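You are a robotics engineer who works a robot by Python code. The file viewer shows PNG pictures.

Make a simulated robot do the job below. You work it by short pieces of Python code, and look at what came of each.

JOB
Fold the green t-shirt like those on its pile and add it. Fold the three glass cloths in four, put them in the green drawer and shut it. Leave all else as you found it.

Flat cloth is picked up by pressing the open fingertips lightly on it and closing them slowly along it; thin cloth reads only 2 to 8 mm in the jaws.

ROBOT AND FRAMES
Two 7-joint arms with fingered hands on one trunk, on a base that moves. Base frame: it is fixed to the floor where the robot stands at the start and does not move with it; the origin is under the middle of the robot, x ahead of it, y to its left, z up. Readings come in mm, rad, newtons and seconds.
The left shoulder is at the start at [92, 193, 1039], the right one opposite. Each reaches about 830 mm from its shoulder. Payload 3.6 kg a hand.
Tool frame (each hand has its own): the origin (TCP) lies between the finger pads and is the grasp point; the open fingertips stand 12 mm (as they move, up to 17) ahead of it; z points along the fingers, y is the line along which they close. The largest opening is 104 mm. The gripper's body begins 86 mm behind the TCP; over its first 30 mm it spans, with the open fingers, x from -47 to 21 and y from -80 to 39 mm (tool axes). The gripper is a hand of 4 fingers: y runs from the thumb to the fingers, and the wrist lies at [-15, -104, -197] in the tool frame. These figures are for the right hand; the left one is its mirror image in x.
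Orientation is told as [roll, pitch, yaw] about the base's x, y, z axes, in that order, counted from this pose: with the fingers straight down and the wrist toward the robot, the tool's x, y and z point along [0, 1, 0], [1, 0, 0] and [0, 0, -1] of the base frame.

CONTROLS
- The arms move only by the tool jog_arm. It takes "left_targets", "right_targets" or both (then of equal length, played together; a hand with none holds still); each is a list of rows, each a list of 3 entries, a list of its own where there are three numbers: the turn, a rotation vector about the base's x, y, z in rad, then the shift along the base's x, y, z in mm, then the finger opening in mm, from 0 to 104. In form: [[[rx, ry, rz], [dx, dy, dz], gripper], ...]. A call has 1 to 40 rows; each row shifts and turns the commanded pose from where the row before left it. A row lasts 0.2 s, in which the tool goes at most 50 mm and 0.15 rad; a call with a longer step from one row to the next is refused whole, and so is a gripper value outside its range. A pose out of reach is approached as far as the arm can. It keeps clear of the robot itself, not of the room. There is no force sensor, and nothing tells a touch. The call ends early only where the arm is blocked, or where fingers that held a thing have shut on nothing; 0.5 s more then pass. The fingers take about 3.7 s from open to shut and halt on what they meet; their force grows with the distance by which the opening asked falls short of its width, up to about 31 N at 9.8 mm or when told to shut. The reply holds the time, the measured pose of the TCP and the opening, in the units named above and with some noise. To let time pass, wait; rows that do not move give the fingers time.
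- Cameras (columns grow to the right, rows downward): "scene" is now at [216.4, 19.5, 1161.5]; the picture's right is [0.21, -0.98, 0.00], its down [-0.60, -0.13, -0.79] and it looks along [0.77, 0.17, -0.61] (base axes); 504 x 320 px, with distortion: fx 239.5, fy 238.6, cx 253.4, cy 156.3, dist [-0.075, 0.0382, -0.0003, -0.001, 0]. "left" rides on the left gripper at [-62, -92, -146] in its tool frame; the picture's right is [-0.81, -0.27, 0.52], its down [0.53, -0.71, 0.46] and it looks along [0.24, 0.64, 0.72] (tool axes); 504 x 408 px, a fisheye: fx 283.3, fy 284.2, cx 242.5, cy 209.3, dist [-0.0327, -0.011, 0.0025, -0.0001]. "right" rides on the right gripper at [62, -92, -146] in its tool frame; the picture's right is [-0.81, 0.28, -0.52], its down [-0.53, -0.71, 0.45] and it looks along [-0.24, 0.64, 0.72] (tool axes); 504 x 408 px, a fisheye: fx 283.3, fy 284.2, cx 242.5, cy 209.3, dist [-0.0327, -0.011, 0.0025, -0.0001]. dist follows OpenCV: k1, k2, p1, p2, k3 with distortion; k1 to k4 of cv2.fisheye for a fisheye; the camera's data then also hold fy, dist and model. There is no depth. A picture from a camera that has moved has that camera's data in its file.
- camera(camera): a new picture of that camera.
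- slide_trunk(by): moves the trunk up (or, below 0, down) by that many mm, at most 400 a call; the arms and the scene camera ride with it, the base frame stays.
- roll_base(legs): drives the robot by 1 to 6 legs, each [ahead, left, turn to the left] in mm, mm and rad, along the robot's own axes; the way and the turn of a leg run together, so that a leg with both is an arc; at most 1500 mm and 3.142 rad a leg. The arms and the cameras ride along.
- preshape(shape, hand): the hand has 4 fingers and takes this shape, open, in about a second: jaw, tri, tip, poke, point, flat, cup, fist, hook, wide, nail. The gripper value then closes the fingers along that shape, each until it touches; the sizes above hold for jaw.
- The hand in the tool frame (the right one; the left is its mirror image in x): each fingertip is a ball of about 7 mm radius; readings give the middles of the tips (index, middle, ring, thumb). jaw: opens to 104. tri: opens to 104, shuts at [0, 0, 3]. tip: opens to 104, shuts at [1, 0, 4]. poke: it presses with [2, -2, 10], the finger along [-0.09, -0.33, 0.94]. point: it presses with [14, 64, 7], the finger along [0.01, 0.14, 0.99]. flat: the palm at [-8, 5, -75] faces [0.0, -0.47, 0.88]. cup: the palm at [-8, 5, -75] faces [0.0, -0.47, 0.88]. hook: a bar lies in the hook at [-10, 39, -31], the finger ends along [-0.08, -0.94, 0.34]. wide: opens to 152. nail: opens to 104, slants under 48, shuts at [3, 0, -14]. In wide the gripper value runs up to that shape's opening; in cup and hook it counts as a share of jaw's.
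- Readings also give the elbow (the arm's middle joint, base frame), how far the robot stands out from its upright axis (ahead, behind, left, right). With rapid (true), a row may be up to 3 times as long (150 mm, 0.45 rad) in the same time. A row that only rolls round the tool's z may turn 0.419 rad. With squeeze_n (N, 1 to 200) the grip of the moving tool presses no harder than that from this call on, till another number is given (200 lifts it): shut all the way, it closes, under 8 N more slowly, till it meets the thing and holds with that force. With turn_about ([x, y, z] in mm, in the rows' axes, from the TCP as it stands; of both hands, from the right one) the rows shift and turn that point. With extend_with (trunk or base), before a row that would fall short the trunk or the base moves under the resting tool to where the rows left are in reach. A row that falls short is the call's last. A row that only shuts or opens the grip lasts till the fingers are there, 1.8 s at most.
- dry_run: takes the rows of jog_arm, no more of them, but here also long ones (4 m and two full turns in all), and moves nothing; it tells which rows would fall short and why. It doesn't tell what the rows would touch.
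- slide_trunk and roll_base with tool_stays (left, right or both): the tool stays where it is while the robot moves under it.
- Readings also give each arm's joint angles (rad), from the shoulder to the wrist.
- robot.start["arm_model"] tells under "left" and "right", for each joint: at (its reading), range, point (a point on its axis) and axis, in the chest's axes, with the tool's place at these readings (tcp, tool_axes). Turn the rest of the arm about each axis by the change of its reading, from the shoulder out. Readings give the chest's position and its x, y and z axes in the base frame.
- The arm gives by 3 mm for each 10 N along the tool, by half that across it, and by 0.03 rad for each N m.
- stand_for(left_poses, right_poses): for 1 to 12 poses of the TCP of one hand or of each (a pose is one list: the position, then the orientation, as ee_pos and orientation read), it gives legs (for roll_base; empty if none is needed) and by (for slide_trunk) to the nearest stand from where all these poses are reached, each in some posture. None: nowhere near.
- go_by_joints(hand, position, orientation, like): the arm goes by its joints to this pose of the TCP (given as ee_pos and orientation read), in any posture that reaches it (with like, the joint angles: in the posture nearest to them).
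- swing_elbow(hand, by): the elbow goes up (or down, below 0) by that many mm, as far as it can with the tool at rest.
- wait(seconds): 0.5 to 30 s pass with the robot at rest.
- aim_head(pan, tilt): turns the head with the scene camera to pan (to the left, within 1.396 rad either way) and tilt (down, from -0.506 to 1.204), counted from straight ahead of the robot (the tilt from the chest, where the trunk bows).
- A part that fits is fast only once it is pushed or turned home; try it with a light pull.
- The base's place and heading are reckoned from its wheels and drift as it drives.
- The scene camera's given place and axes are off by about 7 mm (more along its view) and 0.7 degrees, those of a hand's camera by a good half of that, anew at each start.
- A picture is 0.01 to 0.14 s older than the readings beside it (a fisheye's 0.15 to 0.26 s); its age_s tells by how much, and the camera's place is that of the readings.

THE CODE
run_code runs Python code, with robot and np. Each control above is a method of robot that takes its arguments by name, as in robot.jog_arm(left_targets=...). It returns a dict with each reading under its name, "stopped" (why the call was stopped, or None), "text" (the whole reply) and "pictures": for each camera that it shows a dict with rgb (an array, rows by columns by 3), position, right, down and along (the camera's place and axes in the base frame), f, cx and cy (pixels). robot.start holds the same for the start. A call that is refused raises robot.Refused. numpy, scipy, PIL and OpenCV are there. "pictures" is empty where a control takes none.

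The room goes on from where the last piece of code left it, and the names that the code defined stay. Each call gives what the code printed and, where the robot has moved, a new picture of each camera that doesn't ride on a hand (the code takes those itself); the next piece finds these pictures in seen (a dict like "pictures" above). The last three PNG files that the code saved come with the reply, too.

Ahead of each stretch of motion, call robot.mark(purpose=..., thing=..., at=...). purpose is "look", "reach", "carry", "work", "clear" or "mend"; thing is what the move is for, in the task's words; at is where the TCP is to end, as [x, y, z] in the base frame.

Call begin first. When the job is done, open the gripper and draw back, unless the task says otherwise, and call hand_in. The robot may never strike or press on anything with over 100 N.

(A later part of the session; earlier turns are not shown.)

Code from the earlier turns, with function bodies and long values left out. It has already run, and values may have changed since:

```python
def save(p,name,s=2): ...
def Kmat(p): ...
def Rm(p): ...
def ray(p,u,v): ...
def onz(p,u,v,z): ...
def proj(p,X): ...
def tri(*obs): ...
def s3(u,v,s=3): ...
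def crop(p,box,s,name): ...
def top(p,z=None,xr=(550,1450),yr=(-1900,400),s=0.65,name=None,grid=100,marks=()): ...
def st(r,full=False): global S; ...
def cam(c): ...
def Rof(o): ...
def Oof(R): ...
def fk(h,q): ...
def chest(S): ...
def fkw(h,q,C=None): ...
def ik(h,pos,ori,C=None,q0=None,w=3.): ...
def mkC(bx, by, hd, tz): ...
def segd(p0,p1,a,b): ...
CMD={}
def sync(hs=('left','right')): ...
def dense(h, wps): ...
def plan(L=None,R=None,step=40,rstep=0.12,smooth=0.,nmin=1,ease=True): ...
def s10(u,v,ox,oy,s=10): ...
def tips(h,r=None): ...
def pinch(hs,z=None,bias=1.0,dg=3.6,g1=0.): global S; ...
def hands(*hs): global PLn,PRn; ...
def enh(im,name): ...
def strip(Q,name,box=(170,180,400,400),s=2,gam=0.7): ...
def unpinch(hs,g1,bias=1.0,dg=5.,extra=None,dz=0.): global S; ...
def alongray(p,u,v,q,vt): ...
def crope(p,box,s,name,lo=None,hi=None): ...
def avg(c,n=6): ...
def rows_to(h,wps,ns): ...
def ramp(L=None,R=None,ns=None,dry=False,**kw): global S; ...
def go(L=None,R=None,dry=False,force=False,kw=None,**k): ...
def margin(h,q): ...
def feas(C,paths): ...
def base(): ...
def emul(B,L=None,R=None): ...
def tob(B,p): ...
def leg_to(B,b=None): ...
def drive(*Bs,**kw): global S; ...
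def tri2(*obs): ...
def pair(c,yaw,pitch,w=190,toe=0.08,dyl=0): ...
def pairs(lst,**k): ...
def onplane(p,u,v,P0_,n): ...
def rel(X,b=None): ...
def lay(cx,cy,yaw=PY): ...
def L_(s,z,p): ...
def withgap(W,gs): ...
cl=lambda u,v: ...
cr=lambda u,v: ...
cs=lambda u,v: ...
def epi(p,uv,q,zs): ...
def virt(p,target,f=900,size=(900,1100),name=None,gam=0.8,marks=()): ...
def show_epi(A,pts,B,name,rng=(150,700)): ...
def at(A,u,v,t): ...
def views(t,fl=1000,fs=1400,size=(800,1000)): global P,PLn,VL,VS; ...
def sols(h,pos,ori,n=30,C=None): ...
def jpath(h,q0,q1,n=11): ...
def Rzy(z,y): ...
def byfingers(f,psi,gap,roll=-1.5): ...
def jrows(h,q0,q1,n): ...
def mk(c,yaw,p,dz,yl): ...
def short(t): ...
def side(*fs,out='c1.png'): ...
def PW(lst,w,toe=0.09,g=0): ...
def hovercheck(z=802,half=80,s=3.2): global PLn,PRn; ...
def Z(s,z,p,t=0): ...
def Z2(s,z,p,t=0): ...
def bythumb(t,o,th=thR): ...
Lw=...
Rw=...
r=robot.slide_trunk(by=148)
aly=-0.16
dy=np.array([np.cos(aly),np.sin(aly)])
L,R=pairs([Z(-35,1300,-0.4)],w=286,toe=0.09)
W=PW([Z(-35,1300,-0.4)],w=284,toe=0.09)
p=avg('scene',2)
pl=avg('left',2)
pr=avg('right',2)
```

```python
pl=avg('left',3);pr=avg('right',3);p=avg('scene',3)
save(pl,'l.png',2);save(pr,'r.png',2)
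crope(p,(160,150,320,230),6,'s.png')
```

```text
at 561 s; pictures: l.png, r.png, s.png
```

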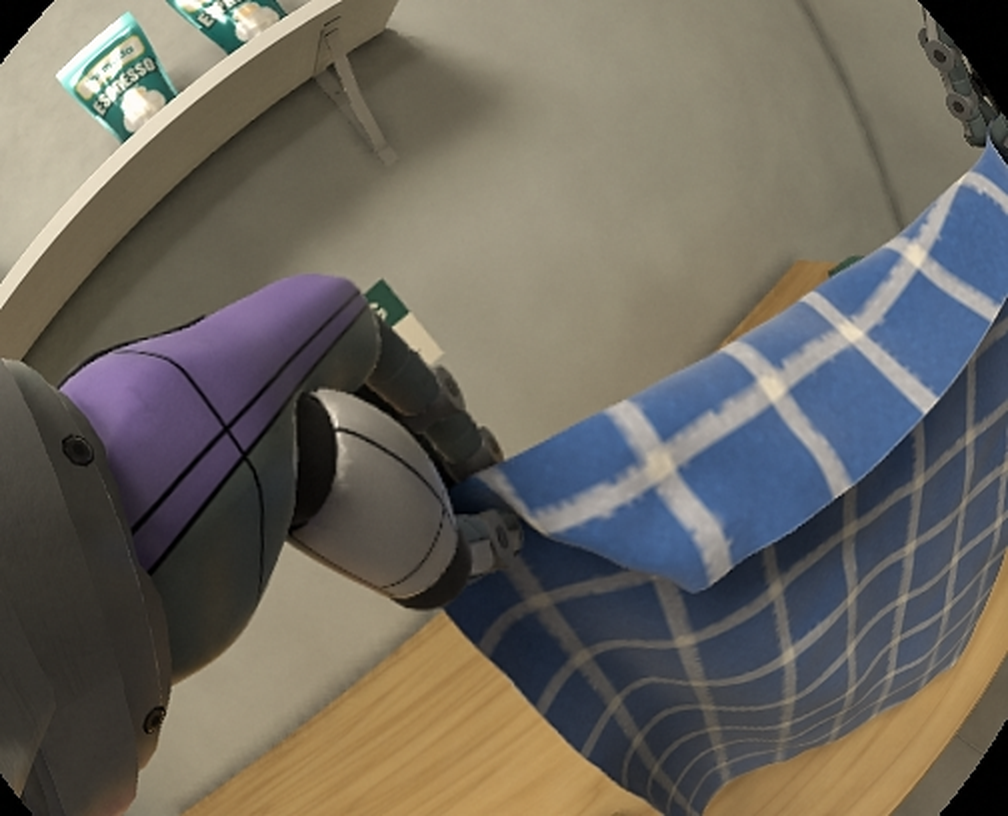

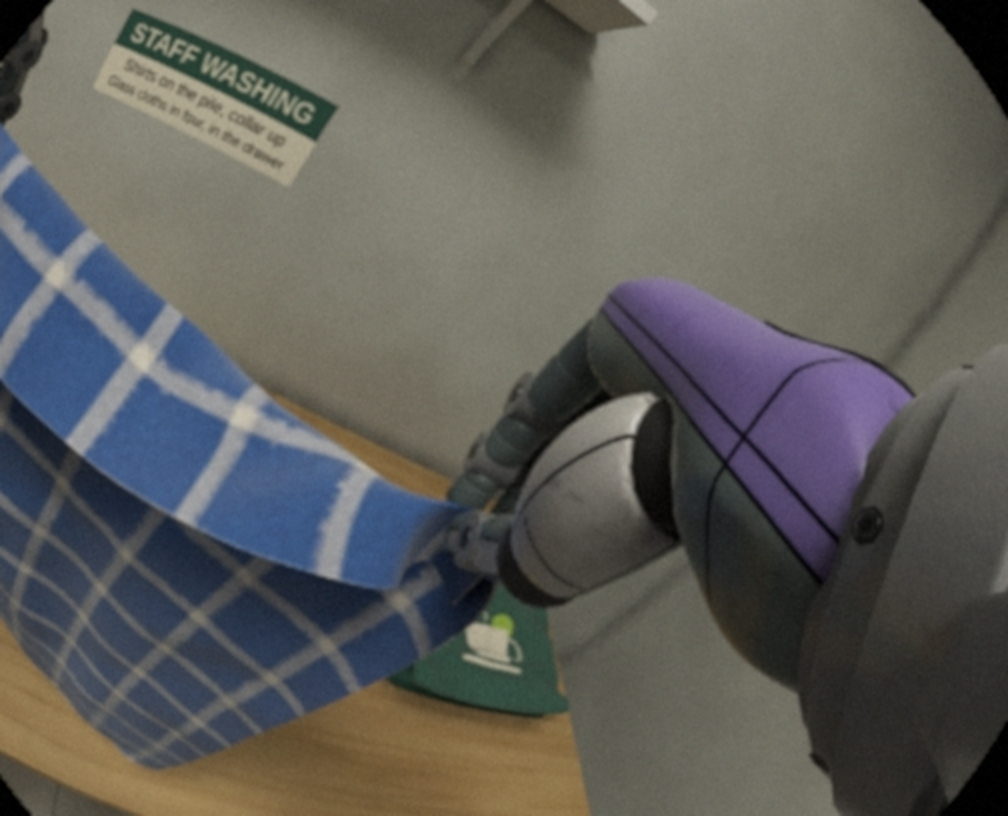

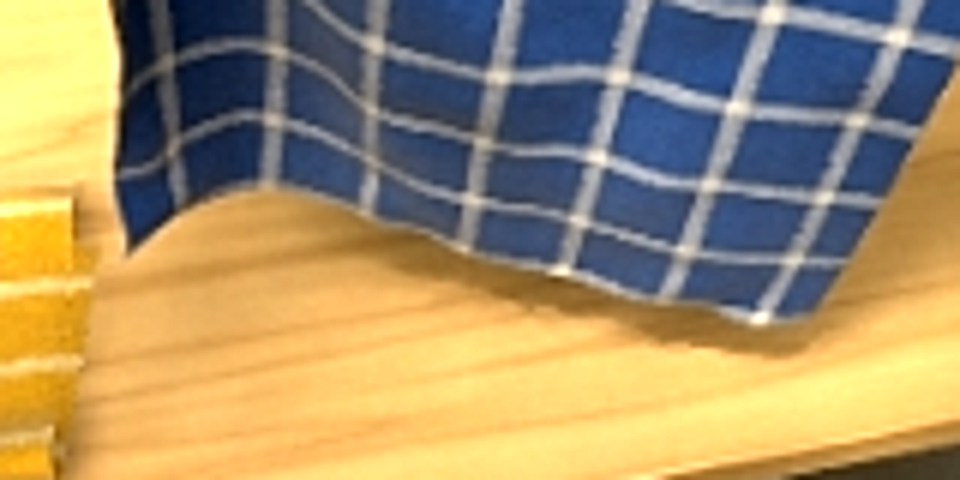

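```python
print(tri((p,294.2,203.7),(pr,80,384)))
print(tri((p,205,181),(pl,363.5,391.5)))
print(tri((p,294.2,203.7),(pl,478,331)))
for z in (850,870,890): print(z,onz(p,181.5,193,z),onz(p,205,181,z),onz(p,294.2,203.7,z))
```

```text
(array([ 798.9, -983.2,  831.3]), [0.8, 0.8])
(array([ 860.7, -727.5,  885.8]), [2.5, 2.5])
(array([ 798.7, -976.5,  824.6]), [9.1, 9.1])
850 [ 850.19245514 -656.18167034  850.        ] [ 890.09878291 -723.04691412  850.        ] [ 786.69028765 -979.12703546  850.        ]
870 [ 835.44384221 -662.3097732   870.        ] [ 873.9678933  -726.85893649  870.        ] [ 774.14126487 -974.06894625  870.        ]
890 [ 820.69522929 -668.43787607  890.        ] [ 857.8370037  -730.67095886  890.        ] [ 761.59224209 -969.01085704  890.        ]
at 561 s; pictures: none, as the robot has not moved
```

```python
def skew(W,offs):
    out={'L':[],'R':W['R']}
    for (pp,o,g),(ds,dz) in zip(W['L'],offs): out['L'].append((pp+np.array([*(dy*ds),dz]),o,g))
    return out
lst=[Z(-30,1300,-0.4),Z(10,1264,-0.43),Z(110,1225,-0.55),Z(210,1160,-0.68),Z(258,1090,-0.75),Z(255,1000,-0.75),Z(235,910,-0.7)]
W=skew(PW(lst,w=282),[(0,-45),(0,-48),(-10,-45),(-18,-40),(-15,-40),(-5,-42),(0,-35)])
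go(**W,dry=True)
```

```text
rows 16 left hand would fall short: row 13, 14, 15, 16 (row 13: the arm is stretched; short by 33.0 mm and 0.0 rad; the last pose is in reach with the trunk moved by -100.0 mm; with extend_with the robot looks for a place from which the rows are in reach)
right hand would fall short: row 16 (row 16: the arm is stretched; short by 8.0 mm and 0.0 rad; the last pose is in reach with the trunk moved by -50.0 mm; with extend_with the robot looks for a place from which the rows are in reach)
left fingertips at the last pose, as now bent (base frame): [[1099.0, -797.0, 879.0], [1101.0, -780.0, 878.0], [1102.0, -763.0, 878.0], [1086.0, -790.0, 872.0]]
right fingertips at the last pose, as now bent (base frame): [[1055.0, -1063.0, 914.0], [1052.0, -1079.0, 913.0], [1046.0, -1094.0, 913.0], [1043.0, -1066.0, 907.0]]
at 561 s; pictures: scene
```

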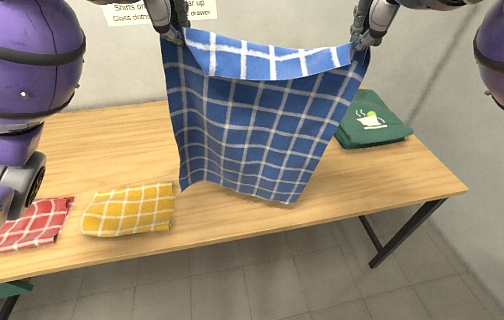

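```python
robot.mark(purpose="work",thing="blue glass cloth",at=[1085,-930,1070])
W=skew(PW(lst[:5],w=282),[(0,-45),(0,-48),(-10,-45),(-18,-40),(-15,-40)])
go(**W,step=25)
p=avg('scene',3);save(p,'s.png',2)
top(p,803,(700,1200),(-1200,-600),1.6,'t.png',grid=50)
```

```text
t 565.5 rows 18 err {'left': [-0.1, -0.8, -0.7], 'right': [-0.2, -1.0, -0.2]} gaps 7.2 5.0
at 566 s; pictures: scene, s.png, t.png
```

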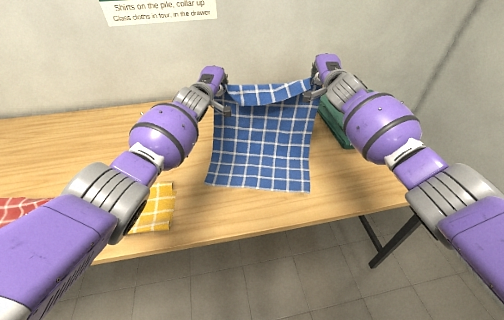

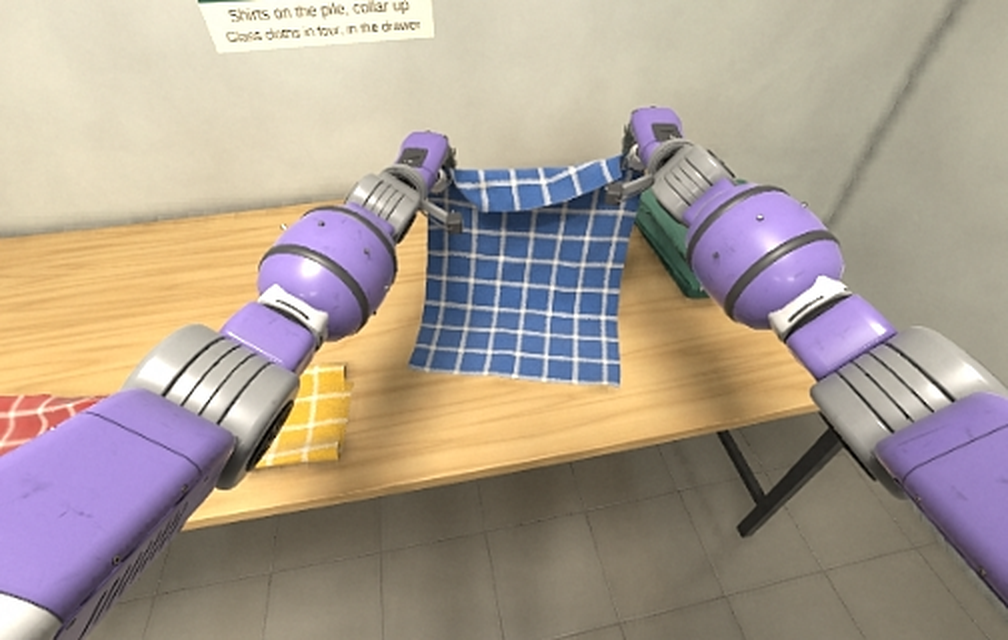

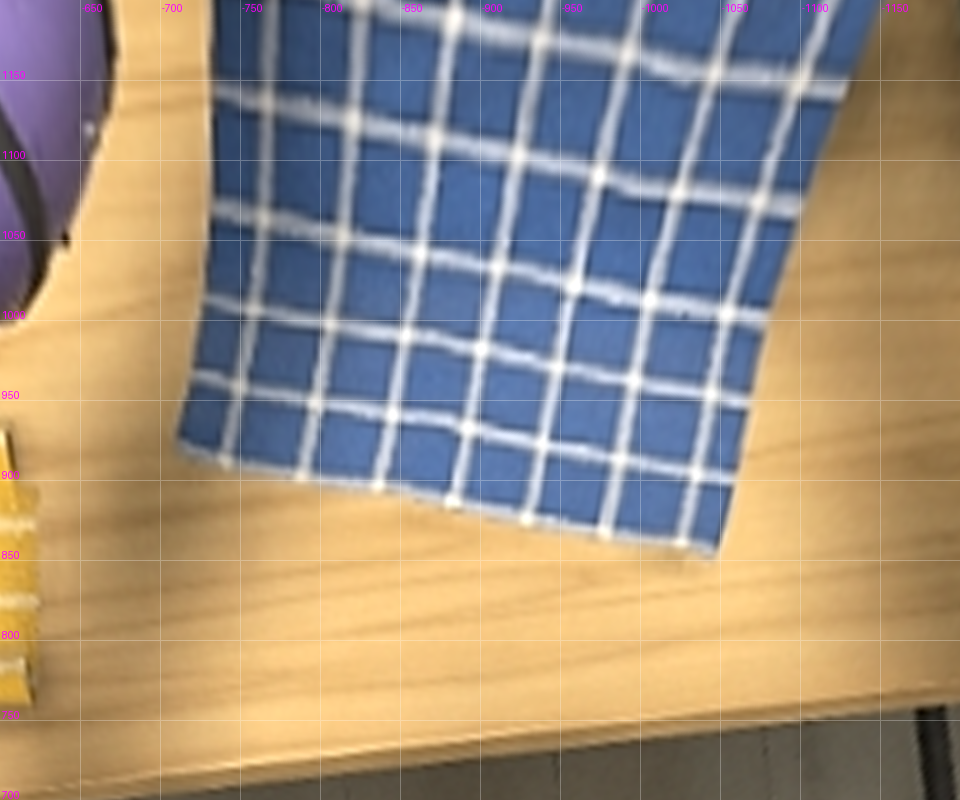

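```python
r=robot.slide_trunk(by=-100);S=r;sync();st(r)
W=skew(PW([Z(280,940,-0.8),Z(285,875,-0.8)],w=282),[(-15,-30),(-20,-20)])
go(**W,dry=True)
```

```text
t 567.7 stopped None
left [1097.9, -791.0, 951.4] [-0.002, -0.749, -0.251] gap 7.2 q [1.119, 0.113, -0.335, 1.222, 0.054, -0.456, 0.246] elb [628.0, -631.0, 975.0]
right [1067.0, -1071.4, 991.4] [-0.004, -0.756, -0.065] gap 5.0 q [1.107, 0.255, -0.304, 1.389, -0.016, -0.613, 0.401] elb [581.0, -1110.0, 978.0]
base [334.7, -825.3, -0.083] out [790.0, 260.0, 280.0, 330.0] chest [376.2, -829.1, 1209.0] [0.901, -0.0742, -0.4275] trunk [-432.0, 104.0]
rows 5 every row is in reach
left fingertips at the last pose, as now bent (base frame): [[1128.0, -800.0, 858.0], [1130.0, -783.0, 858.0], [1131.0, -766.0, 857.0], [1116.0, -792.0, 850.0]]
right fingertips at the last pose, as now bent (base frame): [[1104.0, -1070.0, 878.0], [1101.0, -1085.0, 878.0], [1095.0, -1102.0, 877.0], [1092.0, -1073.0, 871.0]]
at 568 s; pictures: scene
```

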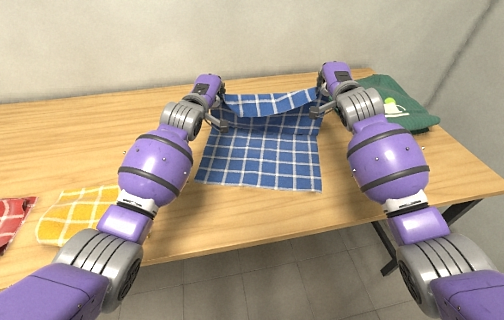

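```python
go(**W,step=25)
robot.mark(purpose="clear",thing="blue glass cloth",at=[1090,-935,930])
l0,r0=CMD['left'][0].copy(),CMD['right'][0].copy()
ramp(L=[(l0,CMD['left'][1],24),(l0+[0,0,25],CMD['left'][1],40)],R=[(r0,CMD['right'][1],24),(r0+[0,0,20],CMD['right'][1],40)],ns=[4,3])
p=avg('scene',2);save(p,'s.png',2)
pl=avg('left',2);pr=avg('right',2);save(pl,'a.png',1);save(pr,'b.png',1);side('a.png','b.png')
```

```text
t 570.3 rows 6 err {'left': [0.0, 0.8, -1.3], 'right': [-0.9, 0.1, -1.9]} gaps 7.2 5.0
t 573.5 None [('left', 37.5, [1118.7, -792.0, 878.2]), ('right', 38.0, [1093.3, -1074.2, 893.2])]
at 573 s; pictures: scene, s.png, c1.png
```

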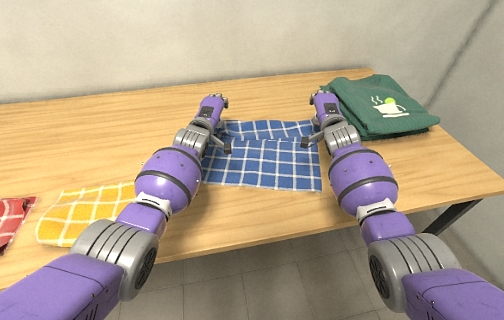

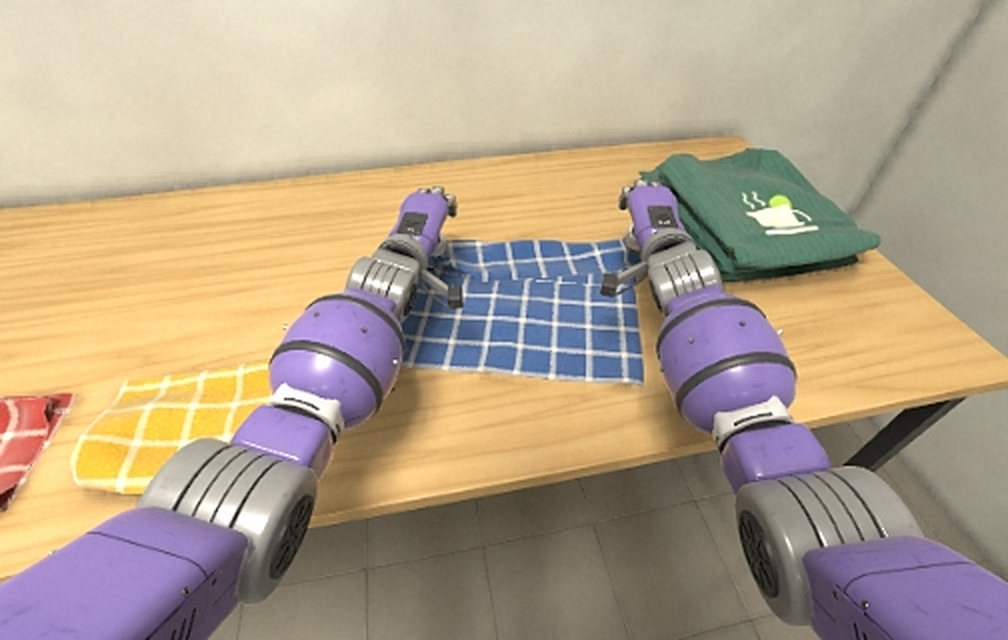

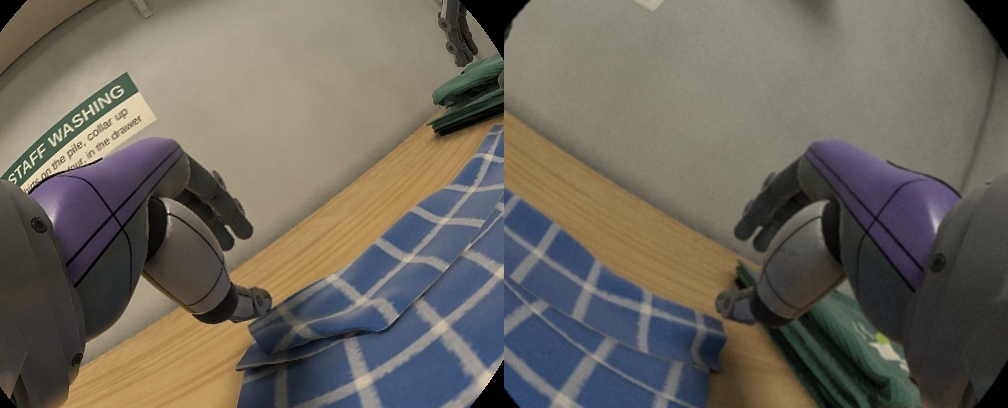

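```python
print(onz(p,321.5,191,802), onz(p,206,183.5,802))
Cc=np.array([921.,-712.]);Dc=np.array([852.,-1049.])
hd=(Cc-Dc)/np.linalg.norm(Cc-Dc); al=np.arctan2(-hd[0],hd[1]); nd=np.array([np.cos(al),np.sin(al)]); print(al)
c=(Cc+Dc)/2+nd*21
robot.mark(purpose="reach",thing="blue glass cloth",at=[*c,810])
W=withgap(pairs([((*(c+nd*120),900),al,-0.5),((*(c+nd*30),870),al,-0.15),((*c,828),al,-0.03)],w=300,toe=0.05),[44,46,46])
go(**W,step=30)
hovercheck(z=802,half=70,s=3.8)
print(tips('left'),tips('right'))
```

```text
[  855.80422812 -1049.14961166   802.        ] [ 906.52097801 -744.71493339  802.        ]
-0.20195653164388674
t 575.9 rows 10 err {'left': [-0.6, 1.0, -1.7], 'right': [-0.2, -0.2, -1.6]} gaps 44.5 45.5
[[ 964.6 -750.7  823.4]
 [ 968.5 -733.1  823.2]
 [ 973.5 -717.   826.1]
 [ 907.1 -729.   822.3]] [[  908.3 -1030.4   822.9]
 [  904.7 -1047.8   822.7]
 [  903.5 -1063.6   827. ]
 [  845.6 -1027.2   822.6]]
at 576 s; pictures: scene, c1.png
```

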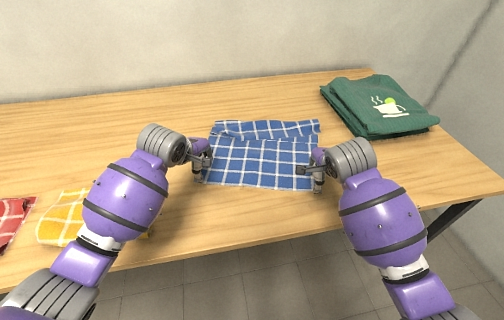

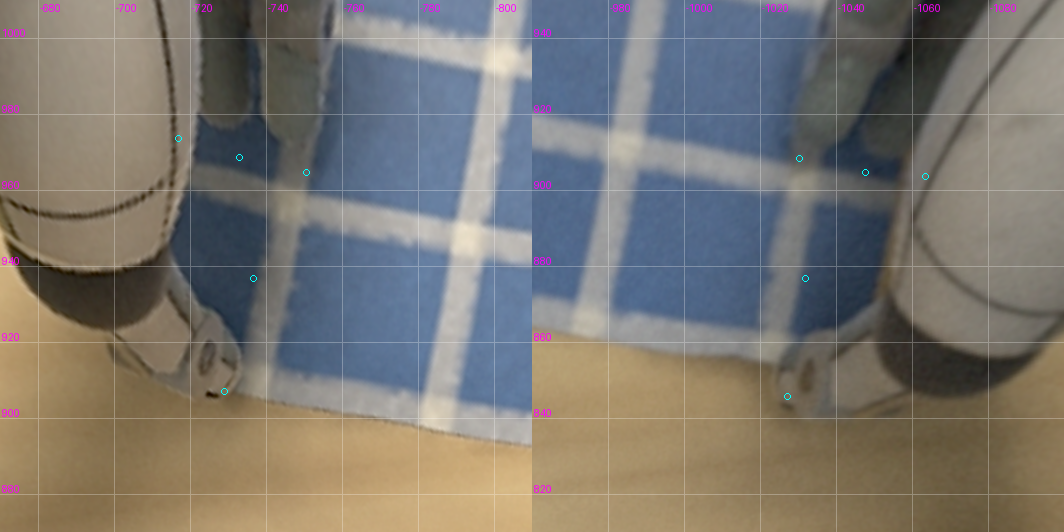

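```python
pl_=CMD['left'][0].copy();pr_=CMD['right'][0].copy()
pl_[:2]+=-nd*10.5-hd*4; pl_[2]=810.5; pr_[2]=810.5; pr_[:2]+=-hd*1
ramp(L=[(pl_,CMD['left'][1],46)],R=[(pr_,CMD['right'][1],46)],ns=[3])
pinch(['left','right'],z=809.5,bias=-1)
hovercheck(z=805,half=70,s=3.8)
```

```text
t 577.0 None [('left', 44.2, [926.4, -738.5, 812.9]), ('right', 46.0, [876.3, -1032.5, 812.7])]
t 580.1 None [('left', 10.2, [906.6, -735.1, 811.5]), ('right', 9.2, [856.2, -1029.7, 812.2])]
at 580 s; pictures: scene, c1.png
```

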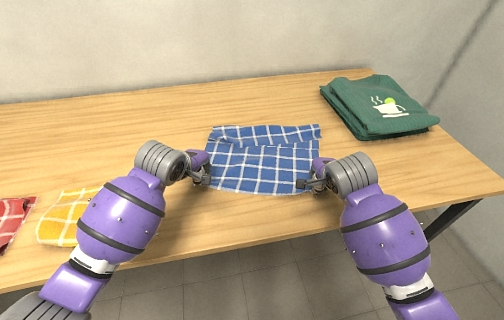

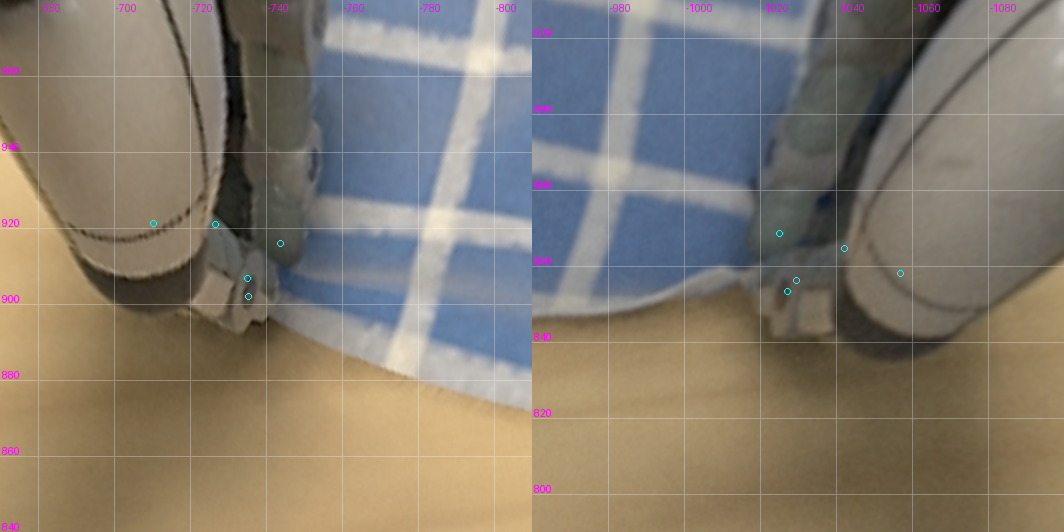

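```python
H=np.array([828.,-880.]); aly=-0.22; dy=np.array([np.cos(aly),np.sin(aly)])
robot.mark(purpose="work",thing="blue glass cloth",at=[780,-870,1315])
W=PW([Z(56,835,-0.05,5),Z(75,900,-0.12,5),Z(95,1020,-0.25,3),Z(70,1140,-0.36),Z(10,1218,-0.4)],w=293,toe=0.06)
ramp(**W,ns=[3,3,4,4,4])
r=robot.slide_trunk(by=100);S=r;sync();st(r)
robot.wait(seconds=1.0)
p=avg('scene',3);save(p,'s.png',2)
pl=avg('left',2);pr=avg('right',2);save(pl,'l.png',2);save(pr,'r.png',2)
```

```text
t 584.3 None [('left', 9.8, [870.9, -739.1, 1215.9]), ('right', 8.5, [805.4, -1024.9, 1216.0])]
t 586.3 stopped None
left [871.6, -739.1, 1313.2] [0.002, -0.4, -0.281] gap 9.8 q [1.264, 0.407, -0.384, 1.95, 0.578, -1.766, 0.442] elb [637.0, -544.0, 1208.0]
right [806.3, -1024.8, 1313.7] [-0.002, -0.391, -0.161] gap 8.5 q [1.377, 0.588, -0.592, 2.122, 0.585, -1.936, 0.831] elb [570.1, -1199.0, 1244.0]
base [334.7, -825.3, -0.083] out [570.0, 260.0, 380.0, 430.0] chest [319.6, -824.4, 1312.1] [0.9869, -0.0813, -0.1396] trunk [-532.0, 4.0]
at 591 s; pictures: scene, s.png, l.png, r.png
```

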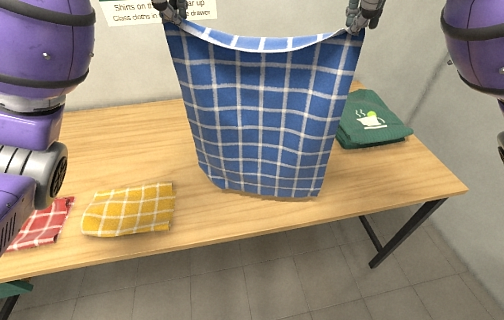

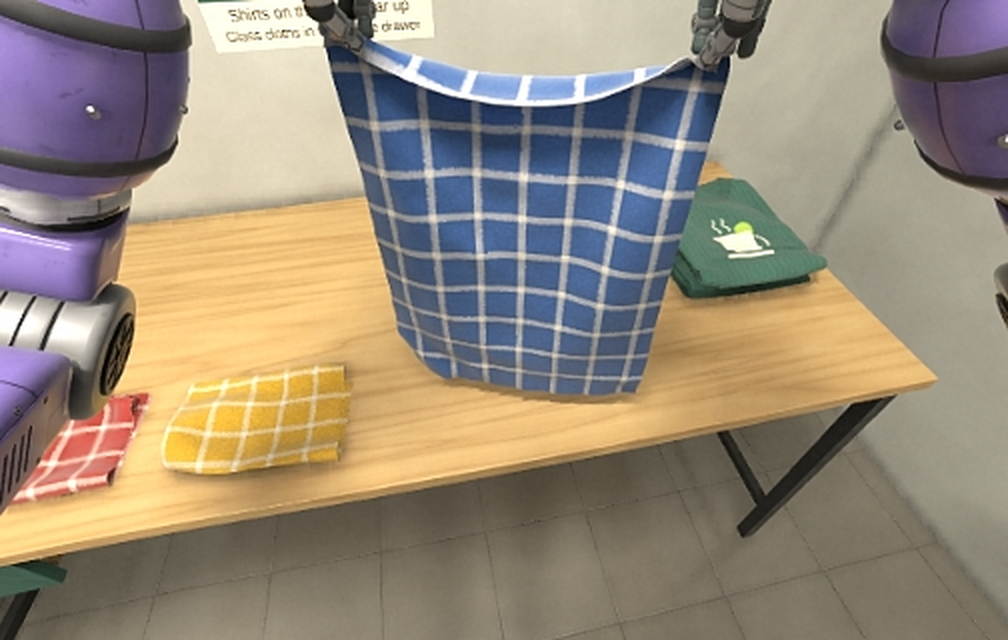

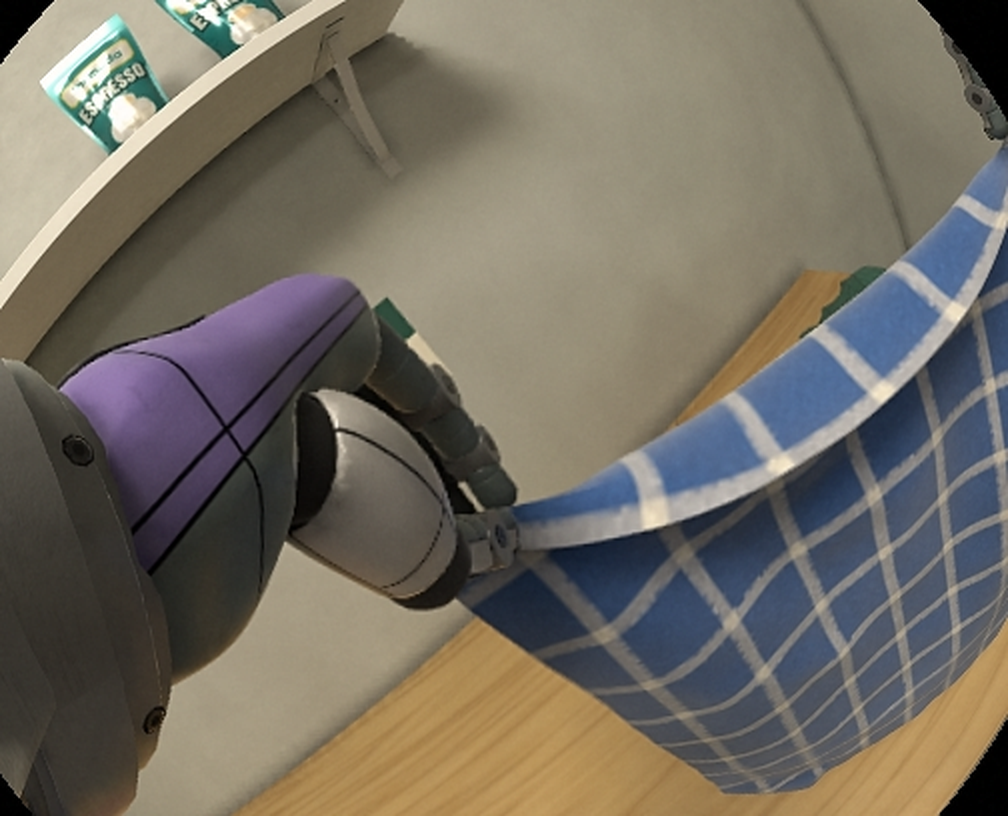

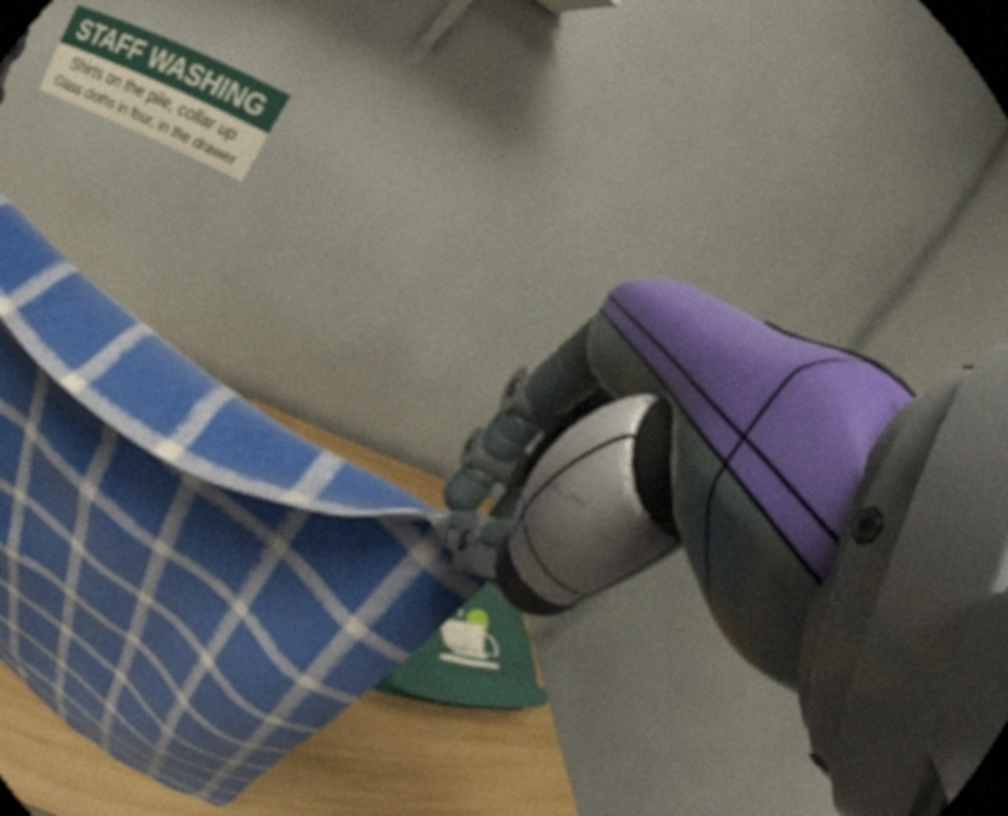

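```python
p=avg('scene',8);pl=avg('left',6)
crope(p,(180,140,270,205),11,'s.png')
crope(pl,(320,340,450,408),8,'l.png')
```

```text
at 593 s; pictures: s.png, l.png
```

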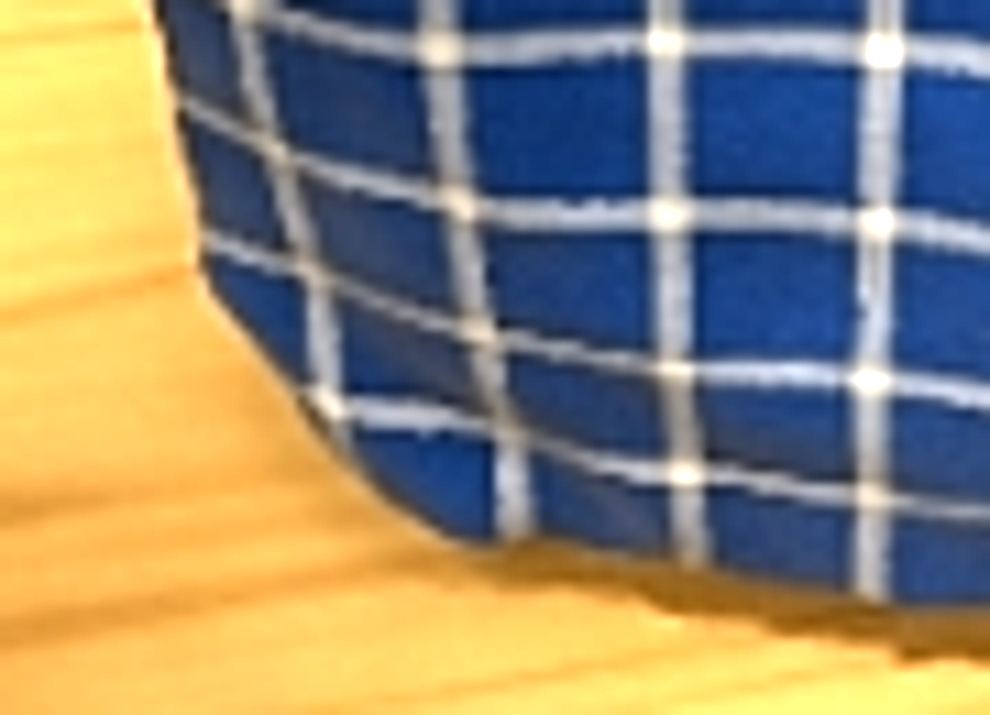

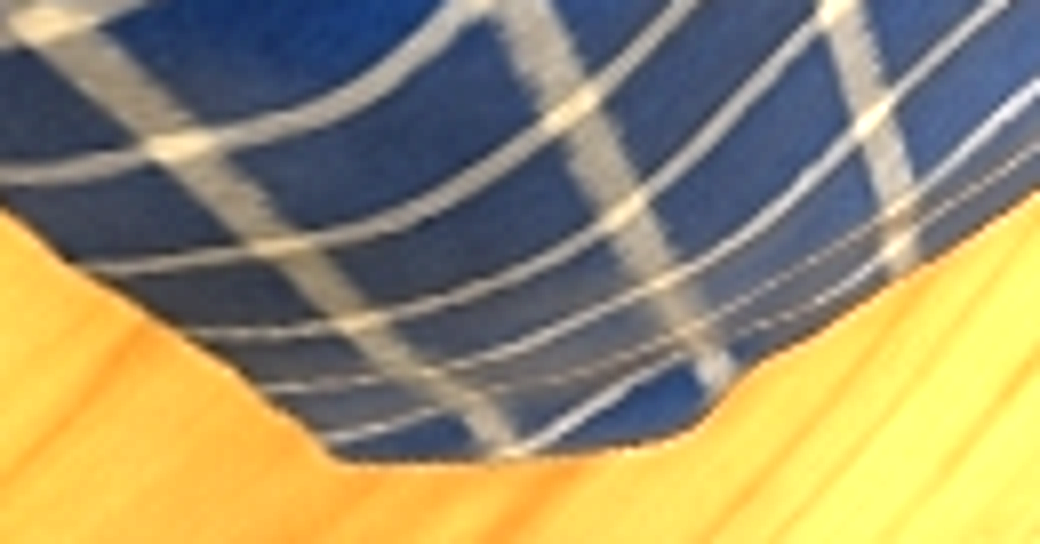

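```python
robot.mark(purpose="work",thing="blue glass cloth",at=[1080,-935,1180])
W=PW([Z(42,1265,-0.44),Z(130,1208,-0.55),Z(258,1172,-0.62)],w=293,toe=0.06)
go(**W,step=22)
p=avg('scene',4);save(p,'s.png',2)
top(p,803,(750,1200),(-1150,-650),1.8,'t.png',grid=50)
pl=avg('left',3);save(pl,'l.png',2)
```

```text
t 596.5 rows 15 err {'left': [-1.6, -0.8, 3.6], 'right': [-1.0, 0.3, 2.8]} gaps 9.5 8.5
at 600 s; pictures: scene, s.png, t.png, l.png
```

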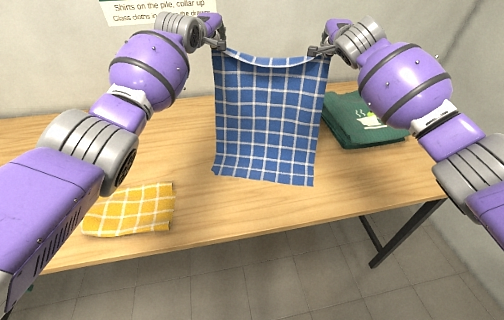

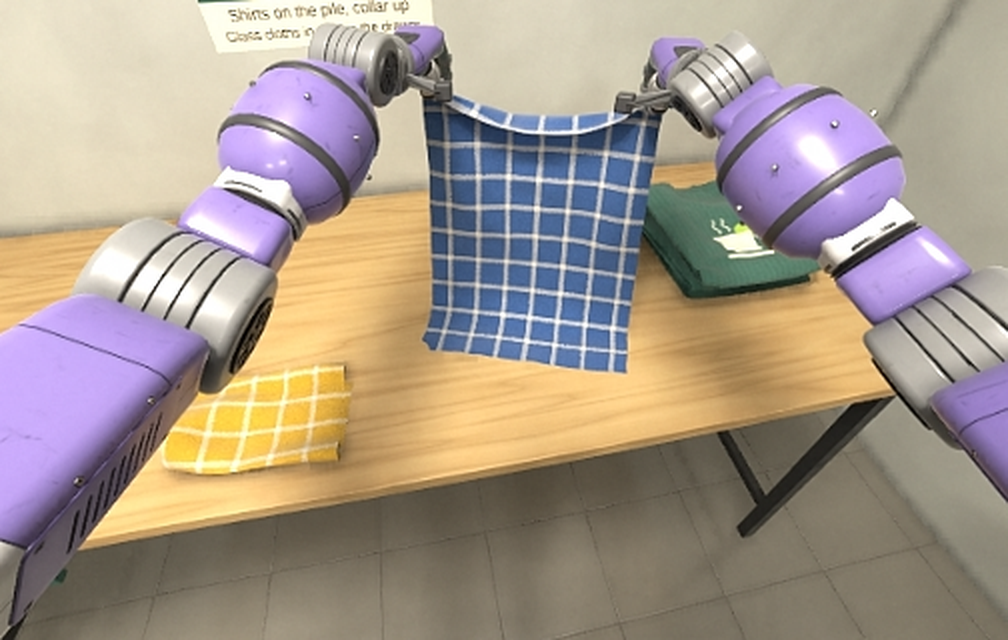

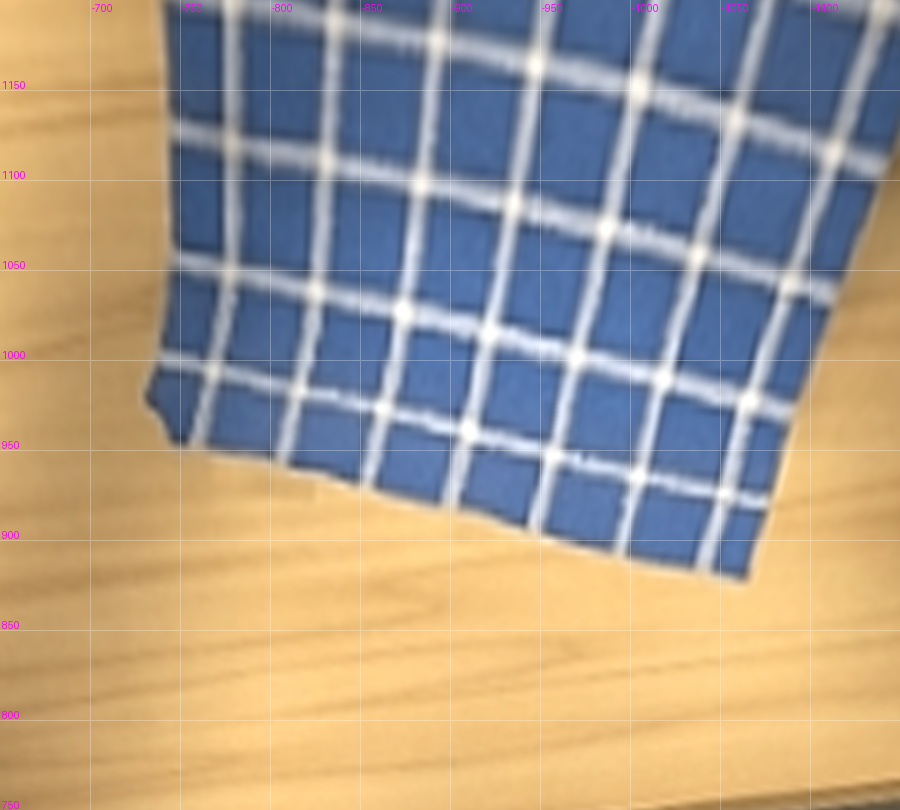

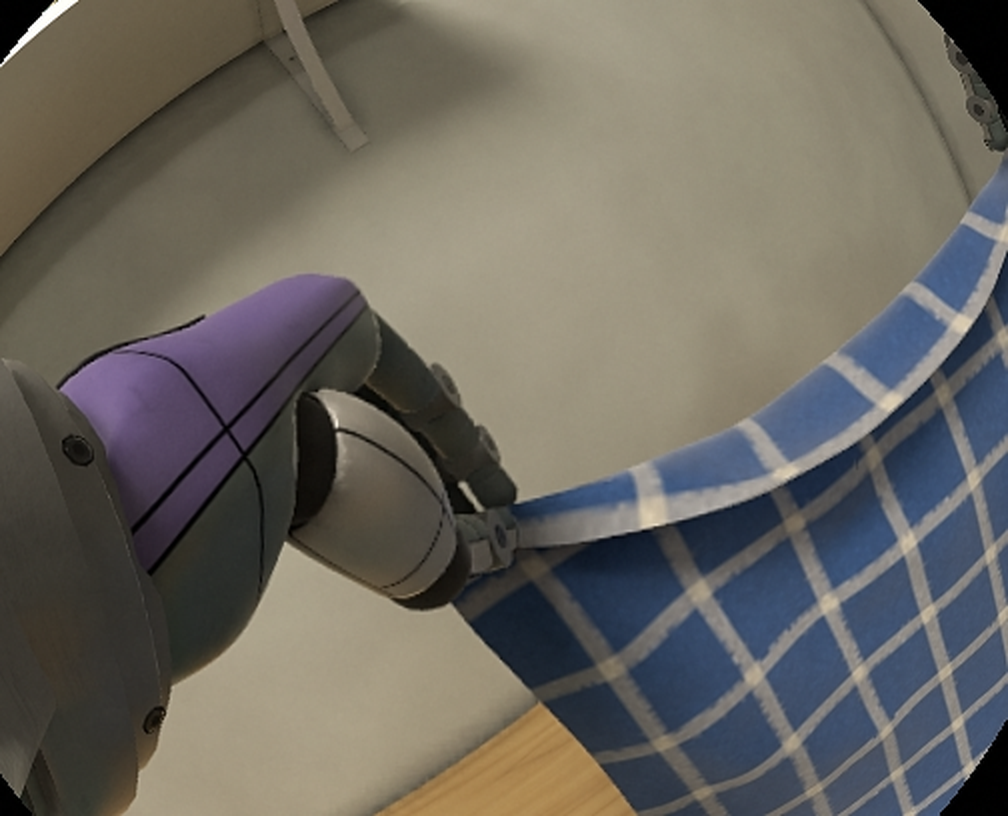

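```python
r=robot.slide_trunk(by=-100);S=r;sync();st(r)
Bc=np.array([963.,-724.]);Ac=np.array([877.,-1065.])
H=(Bc+Ac)/2; hd=(Bc-Ac)/np.linalg.norm(Bc-Ac); aly=float(np.arctan2(-hd[0],hd[1])); dy=np.array([np.cos(aly),np.sin(aly)]); print(H,aly,np.linalg.norm(Bc-Ac))
c=(CMD['left'][0]+CMD['right'][0])/2; print((c[:2]-H)@dy,(c[:2]-H)@hd)
W=PW([Z(215,1050,-0.75),Z(264,1020,-0.9)],w=293,toe=0.06)
go(**W,dry=True)
```

```text
t 601.5 stopped None
left [1110.5, -793.7, 1077.6] [0.0, -0.62, -0.283] gap 9.5 q [1.401, 0.112, -0.316, 1.253, 0.244, -0.885, 0.122] elb [682.0, -635.0, 1044.0]
right [1046.9, -1080.1, 1076.9] [0.0, -0.627, -0.159] gap 8.5 q [1.269, 0.283, -0.318, 1.545, 0.042, -1.061, 0.41] elb [612.0, -1120.0, 1016.0]
base [334.7, -825.3, -0.083] out [800.0, 260.0, 280.0, 340.0] chest [376.2, -829.0, 1208.9] [0.9008, -0.0742, -0.4278] trunk [-432.0, 104.0]
[ 920.  -894.5] -0.24704762569196256 351.6774089986447
164.25024332519075 -2.303815881454898
rows 4 left hand would fall short: row 4 (row 4: the arm is stretched; short by 19.0 mm and 0.052 rad; the last pose is in reach with the trunk moved by -50.0 mm; with extend_with the robot looks for a place from which the rows are in reach)
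left fingertips at the last pose, as now bent (base frame): [[1219.0, -824.0, 1024.0], [1224.0, -809.0, 1024.0], [1225.0, -791.0, 1022.0], [1210.0, -817.0, 1015.0]]
right fingertips at the last pose, as now bent (base frame): [[1151.0, -1095.0, 1024.0], [1146.0, -1112.0, 1024.0], [1139.0, -1127.0, 1023.0], [1139.0, -1098.0, 1016.0]]
at 602 s; pictures: scene
```

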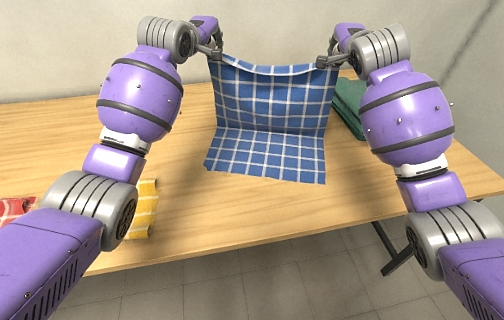

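```python
for pt in (-1.0,-1.1,-1.2):
    W=PW([Z(215,1050,-0.8),Z(262,1020,pt)],w=293,toe=0.03)
    go(**W,dry=True)
```

```text
rows 5 left hand would fall short: row 4, 5 (row 4: the arm is stretched; short by 4.0 mm and 0.017 rad; the last pose is in reach with the trunk moved by -50.0 mm; with extend_with the robot looks for a place from which the rows are in reach)
left fingertips at the last pose, as now bent (base frame): [[1217.0, -823.0, 1025.0], [1221.0, -808.0, 1025.0], [1222.0, -790.0, 1023.0], [1208.0, -817.0, 1015.0]]
right fingertips at the last pose, as now bent (base frame): [[1149.0, -1095.0, 1025.0], [1144.0, -1112.0, 1025.0], [1136.0, -1127.0, 1023.0], [1137.0, -1097.0, 1016.0]]
rows 6 left hand would fall short: row 5, 6 (row 5: the arm is stretched; short by 10.0 mm and 0.052 rad; the last pose is in reach with the trunk moved by -50.0 mm; with extend_with the robot looks for a place from which the rows are in reach)
left fingertips at the last pose, as now bent (base frame): [[1216.0, -823.0, 1026.0], [1220.0, -808.0, 1026.0], [1222.0, -790.0, 1023.0], [1208.0, -817.0, 1015.0]]
right fingertips at the last pose, as now bent (base frame): [[1148.0, -1094.0, 1026.0], [1143.0, -1112.0, 1026.0], [1135.0, -1126.0, 1023.0], [1137.0, -1097.0, 1016.0]]
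rows 6 left hand would fall short: row 5, 6 (row 5: the arm is stretched; short by 13.0 mm and 0.087 rad; the last pose is in reach with the trunk moved by -100.0 mm; with extend_with the robot looks for a place from which the rows are in reach)
left fingertips at the last pose, as now bent (base frame): [[1215.0, -823.0, 1027.0], [1220.0, -808.0, 1027.0], [1221.0, -790.0, 1024.0], [1209.0, -817.0, 1015.0]]
right fingertips at the last pose, as now bent (base frame): [[1147.0, -1094.0, 1027.0], [1142.0, -1112.0, 1026.0], [1135.0, -1126.0, 1024.0], [1138.0, -1097.0, 1015.0]]
at 603 s; pictures: scene
```

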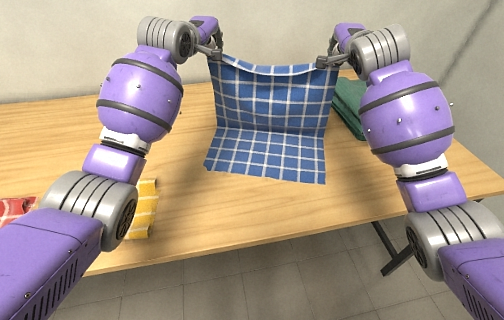

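```python
robot.mark(purpose="work",thing="blue glass cloth",at=[*(H+28*dy),842])
W=PW([Z(212,1050,-0.76),Z(244,1018,-0.88),Z(215,1003,-0.8),Z(155,980,-0.58),Z(80,905,-0.2)],w=293,toe=0.06)
go(**W,step=20)
p=avg('scene',4);save(p,'s.png',2)
top(p,803,(800,1250),(-1150,-650),1.8,'t.png',grid=50)
pl=avg('left',3);pr=avg('right',4)
top(pl,802,(880,1100),(-850,-650),2.6,'a.png',grid=20,marks=list(tips('left')))
top(pr,802,(820,1040),(-1130,-930),2.6,'b.png',grid=20,marks=list(tips('right')))
side('a.png','b.png')
```

```text
t 606.6 rows 17 err {'left': [-0.2, 0.1, -2.5], 'right': [-0.5, 0.5, -2.2]} gaps 9.0 8.5
at 607 s; pictures: scene, s.png, t.png, c1.png
```

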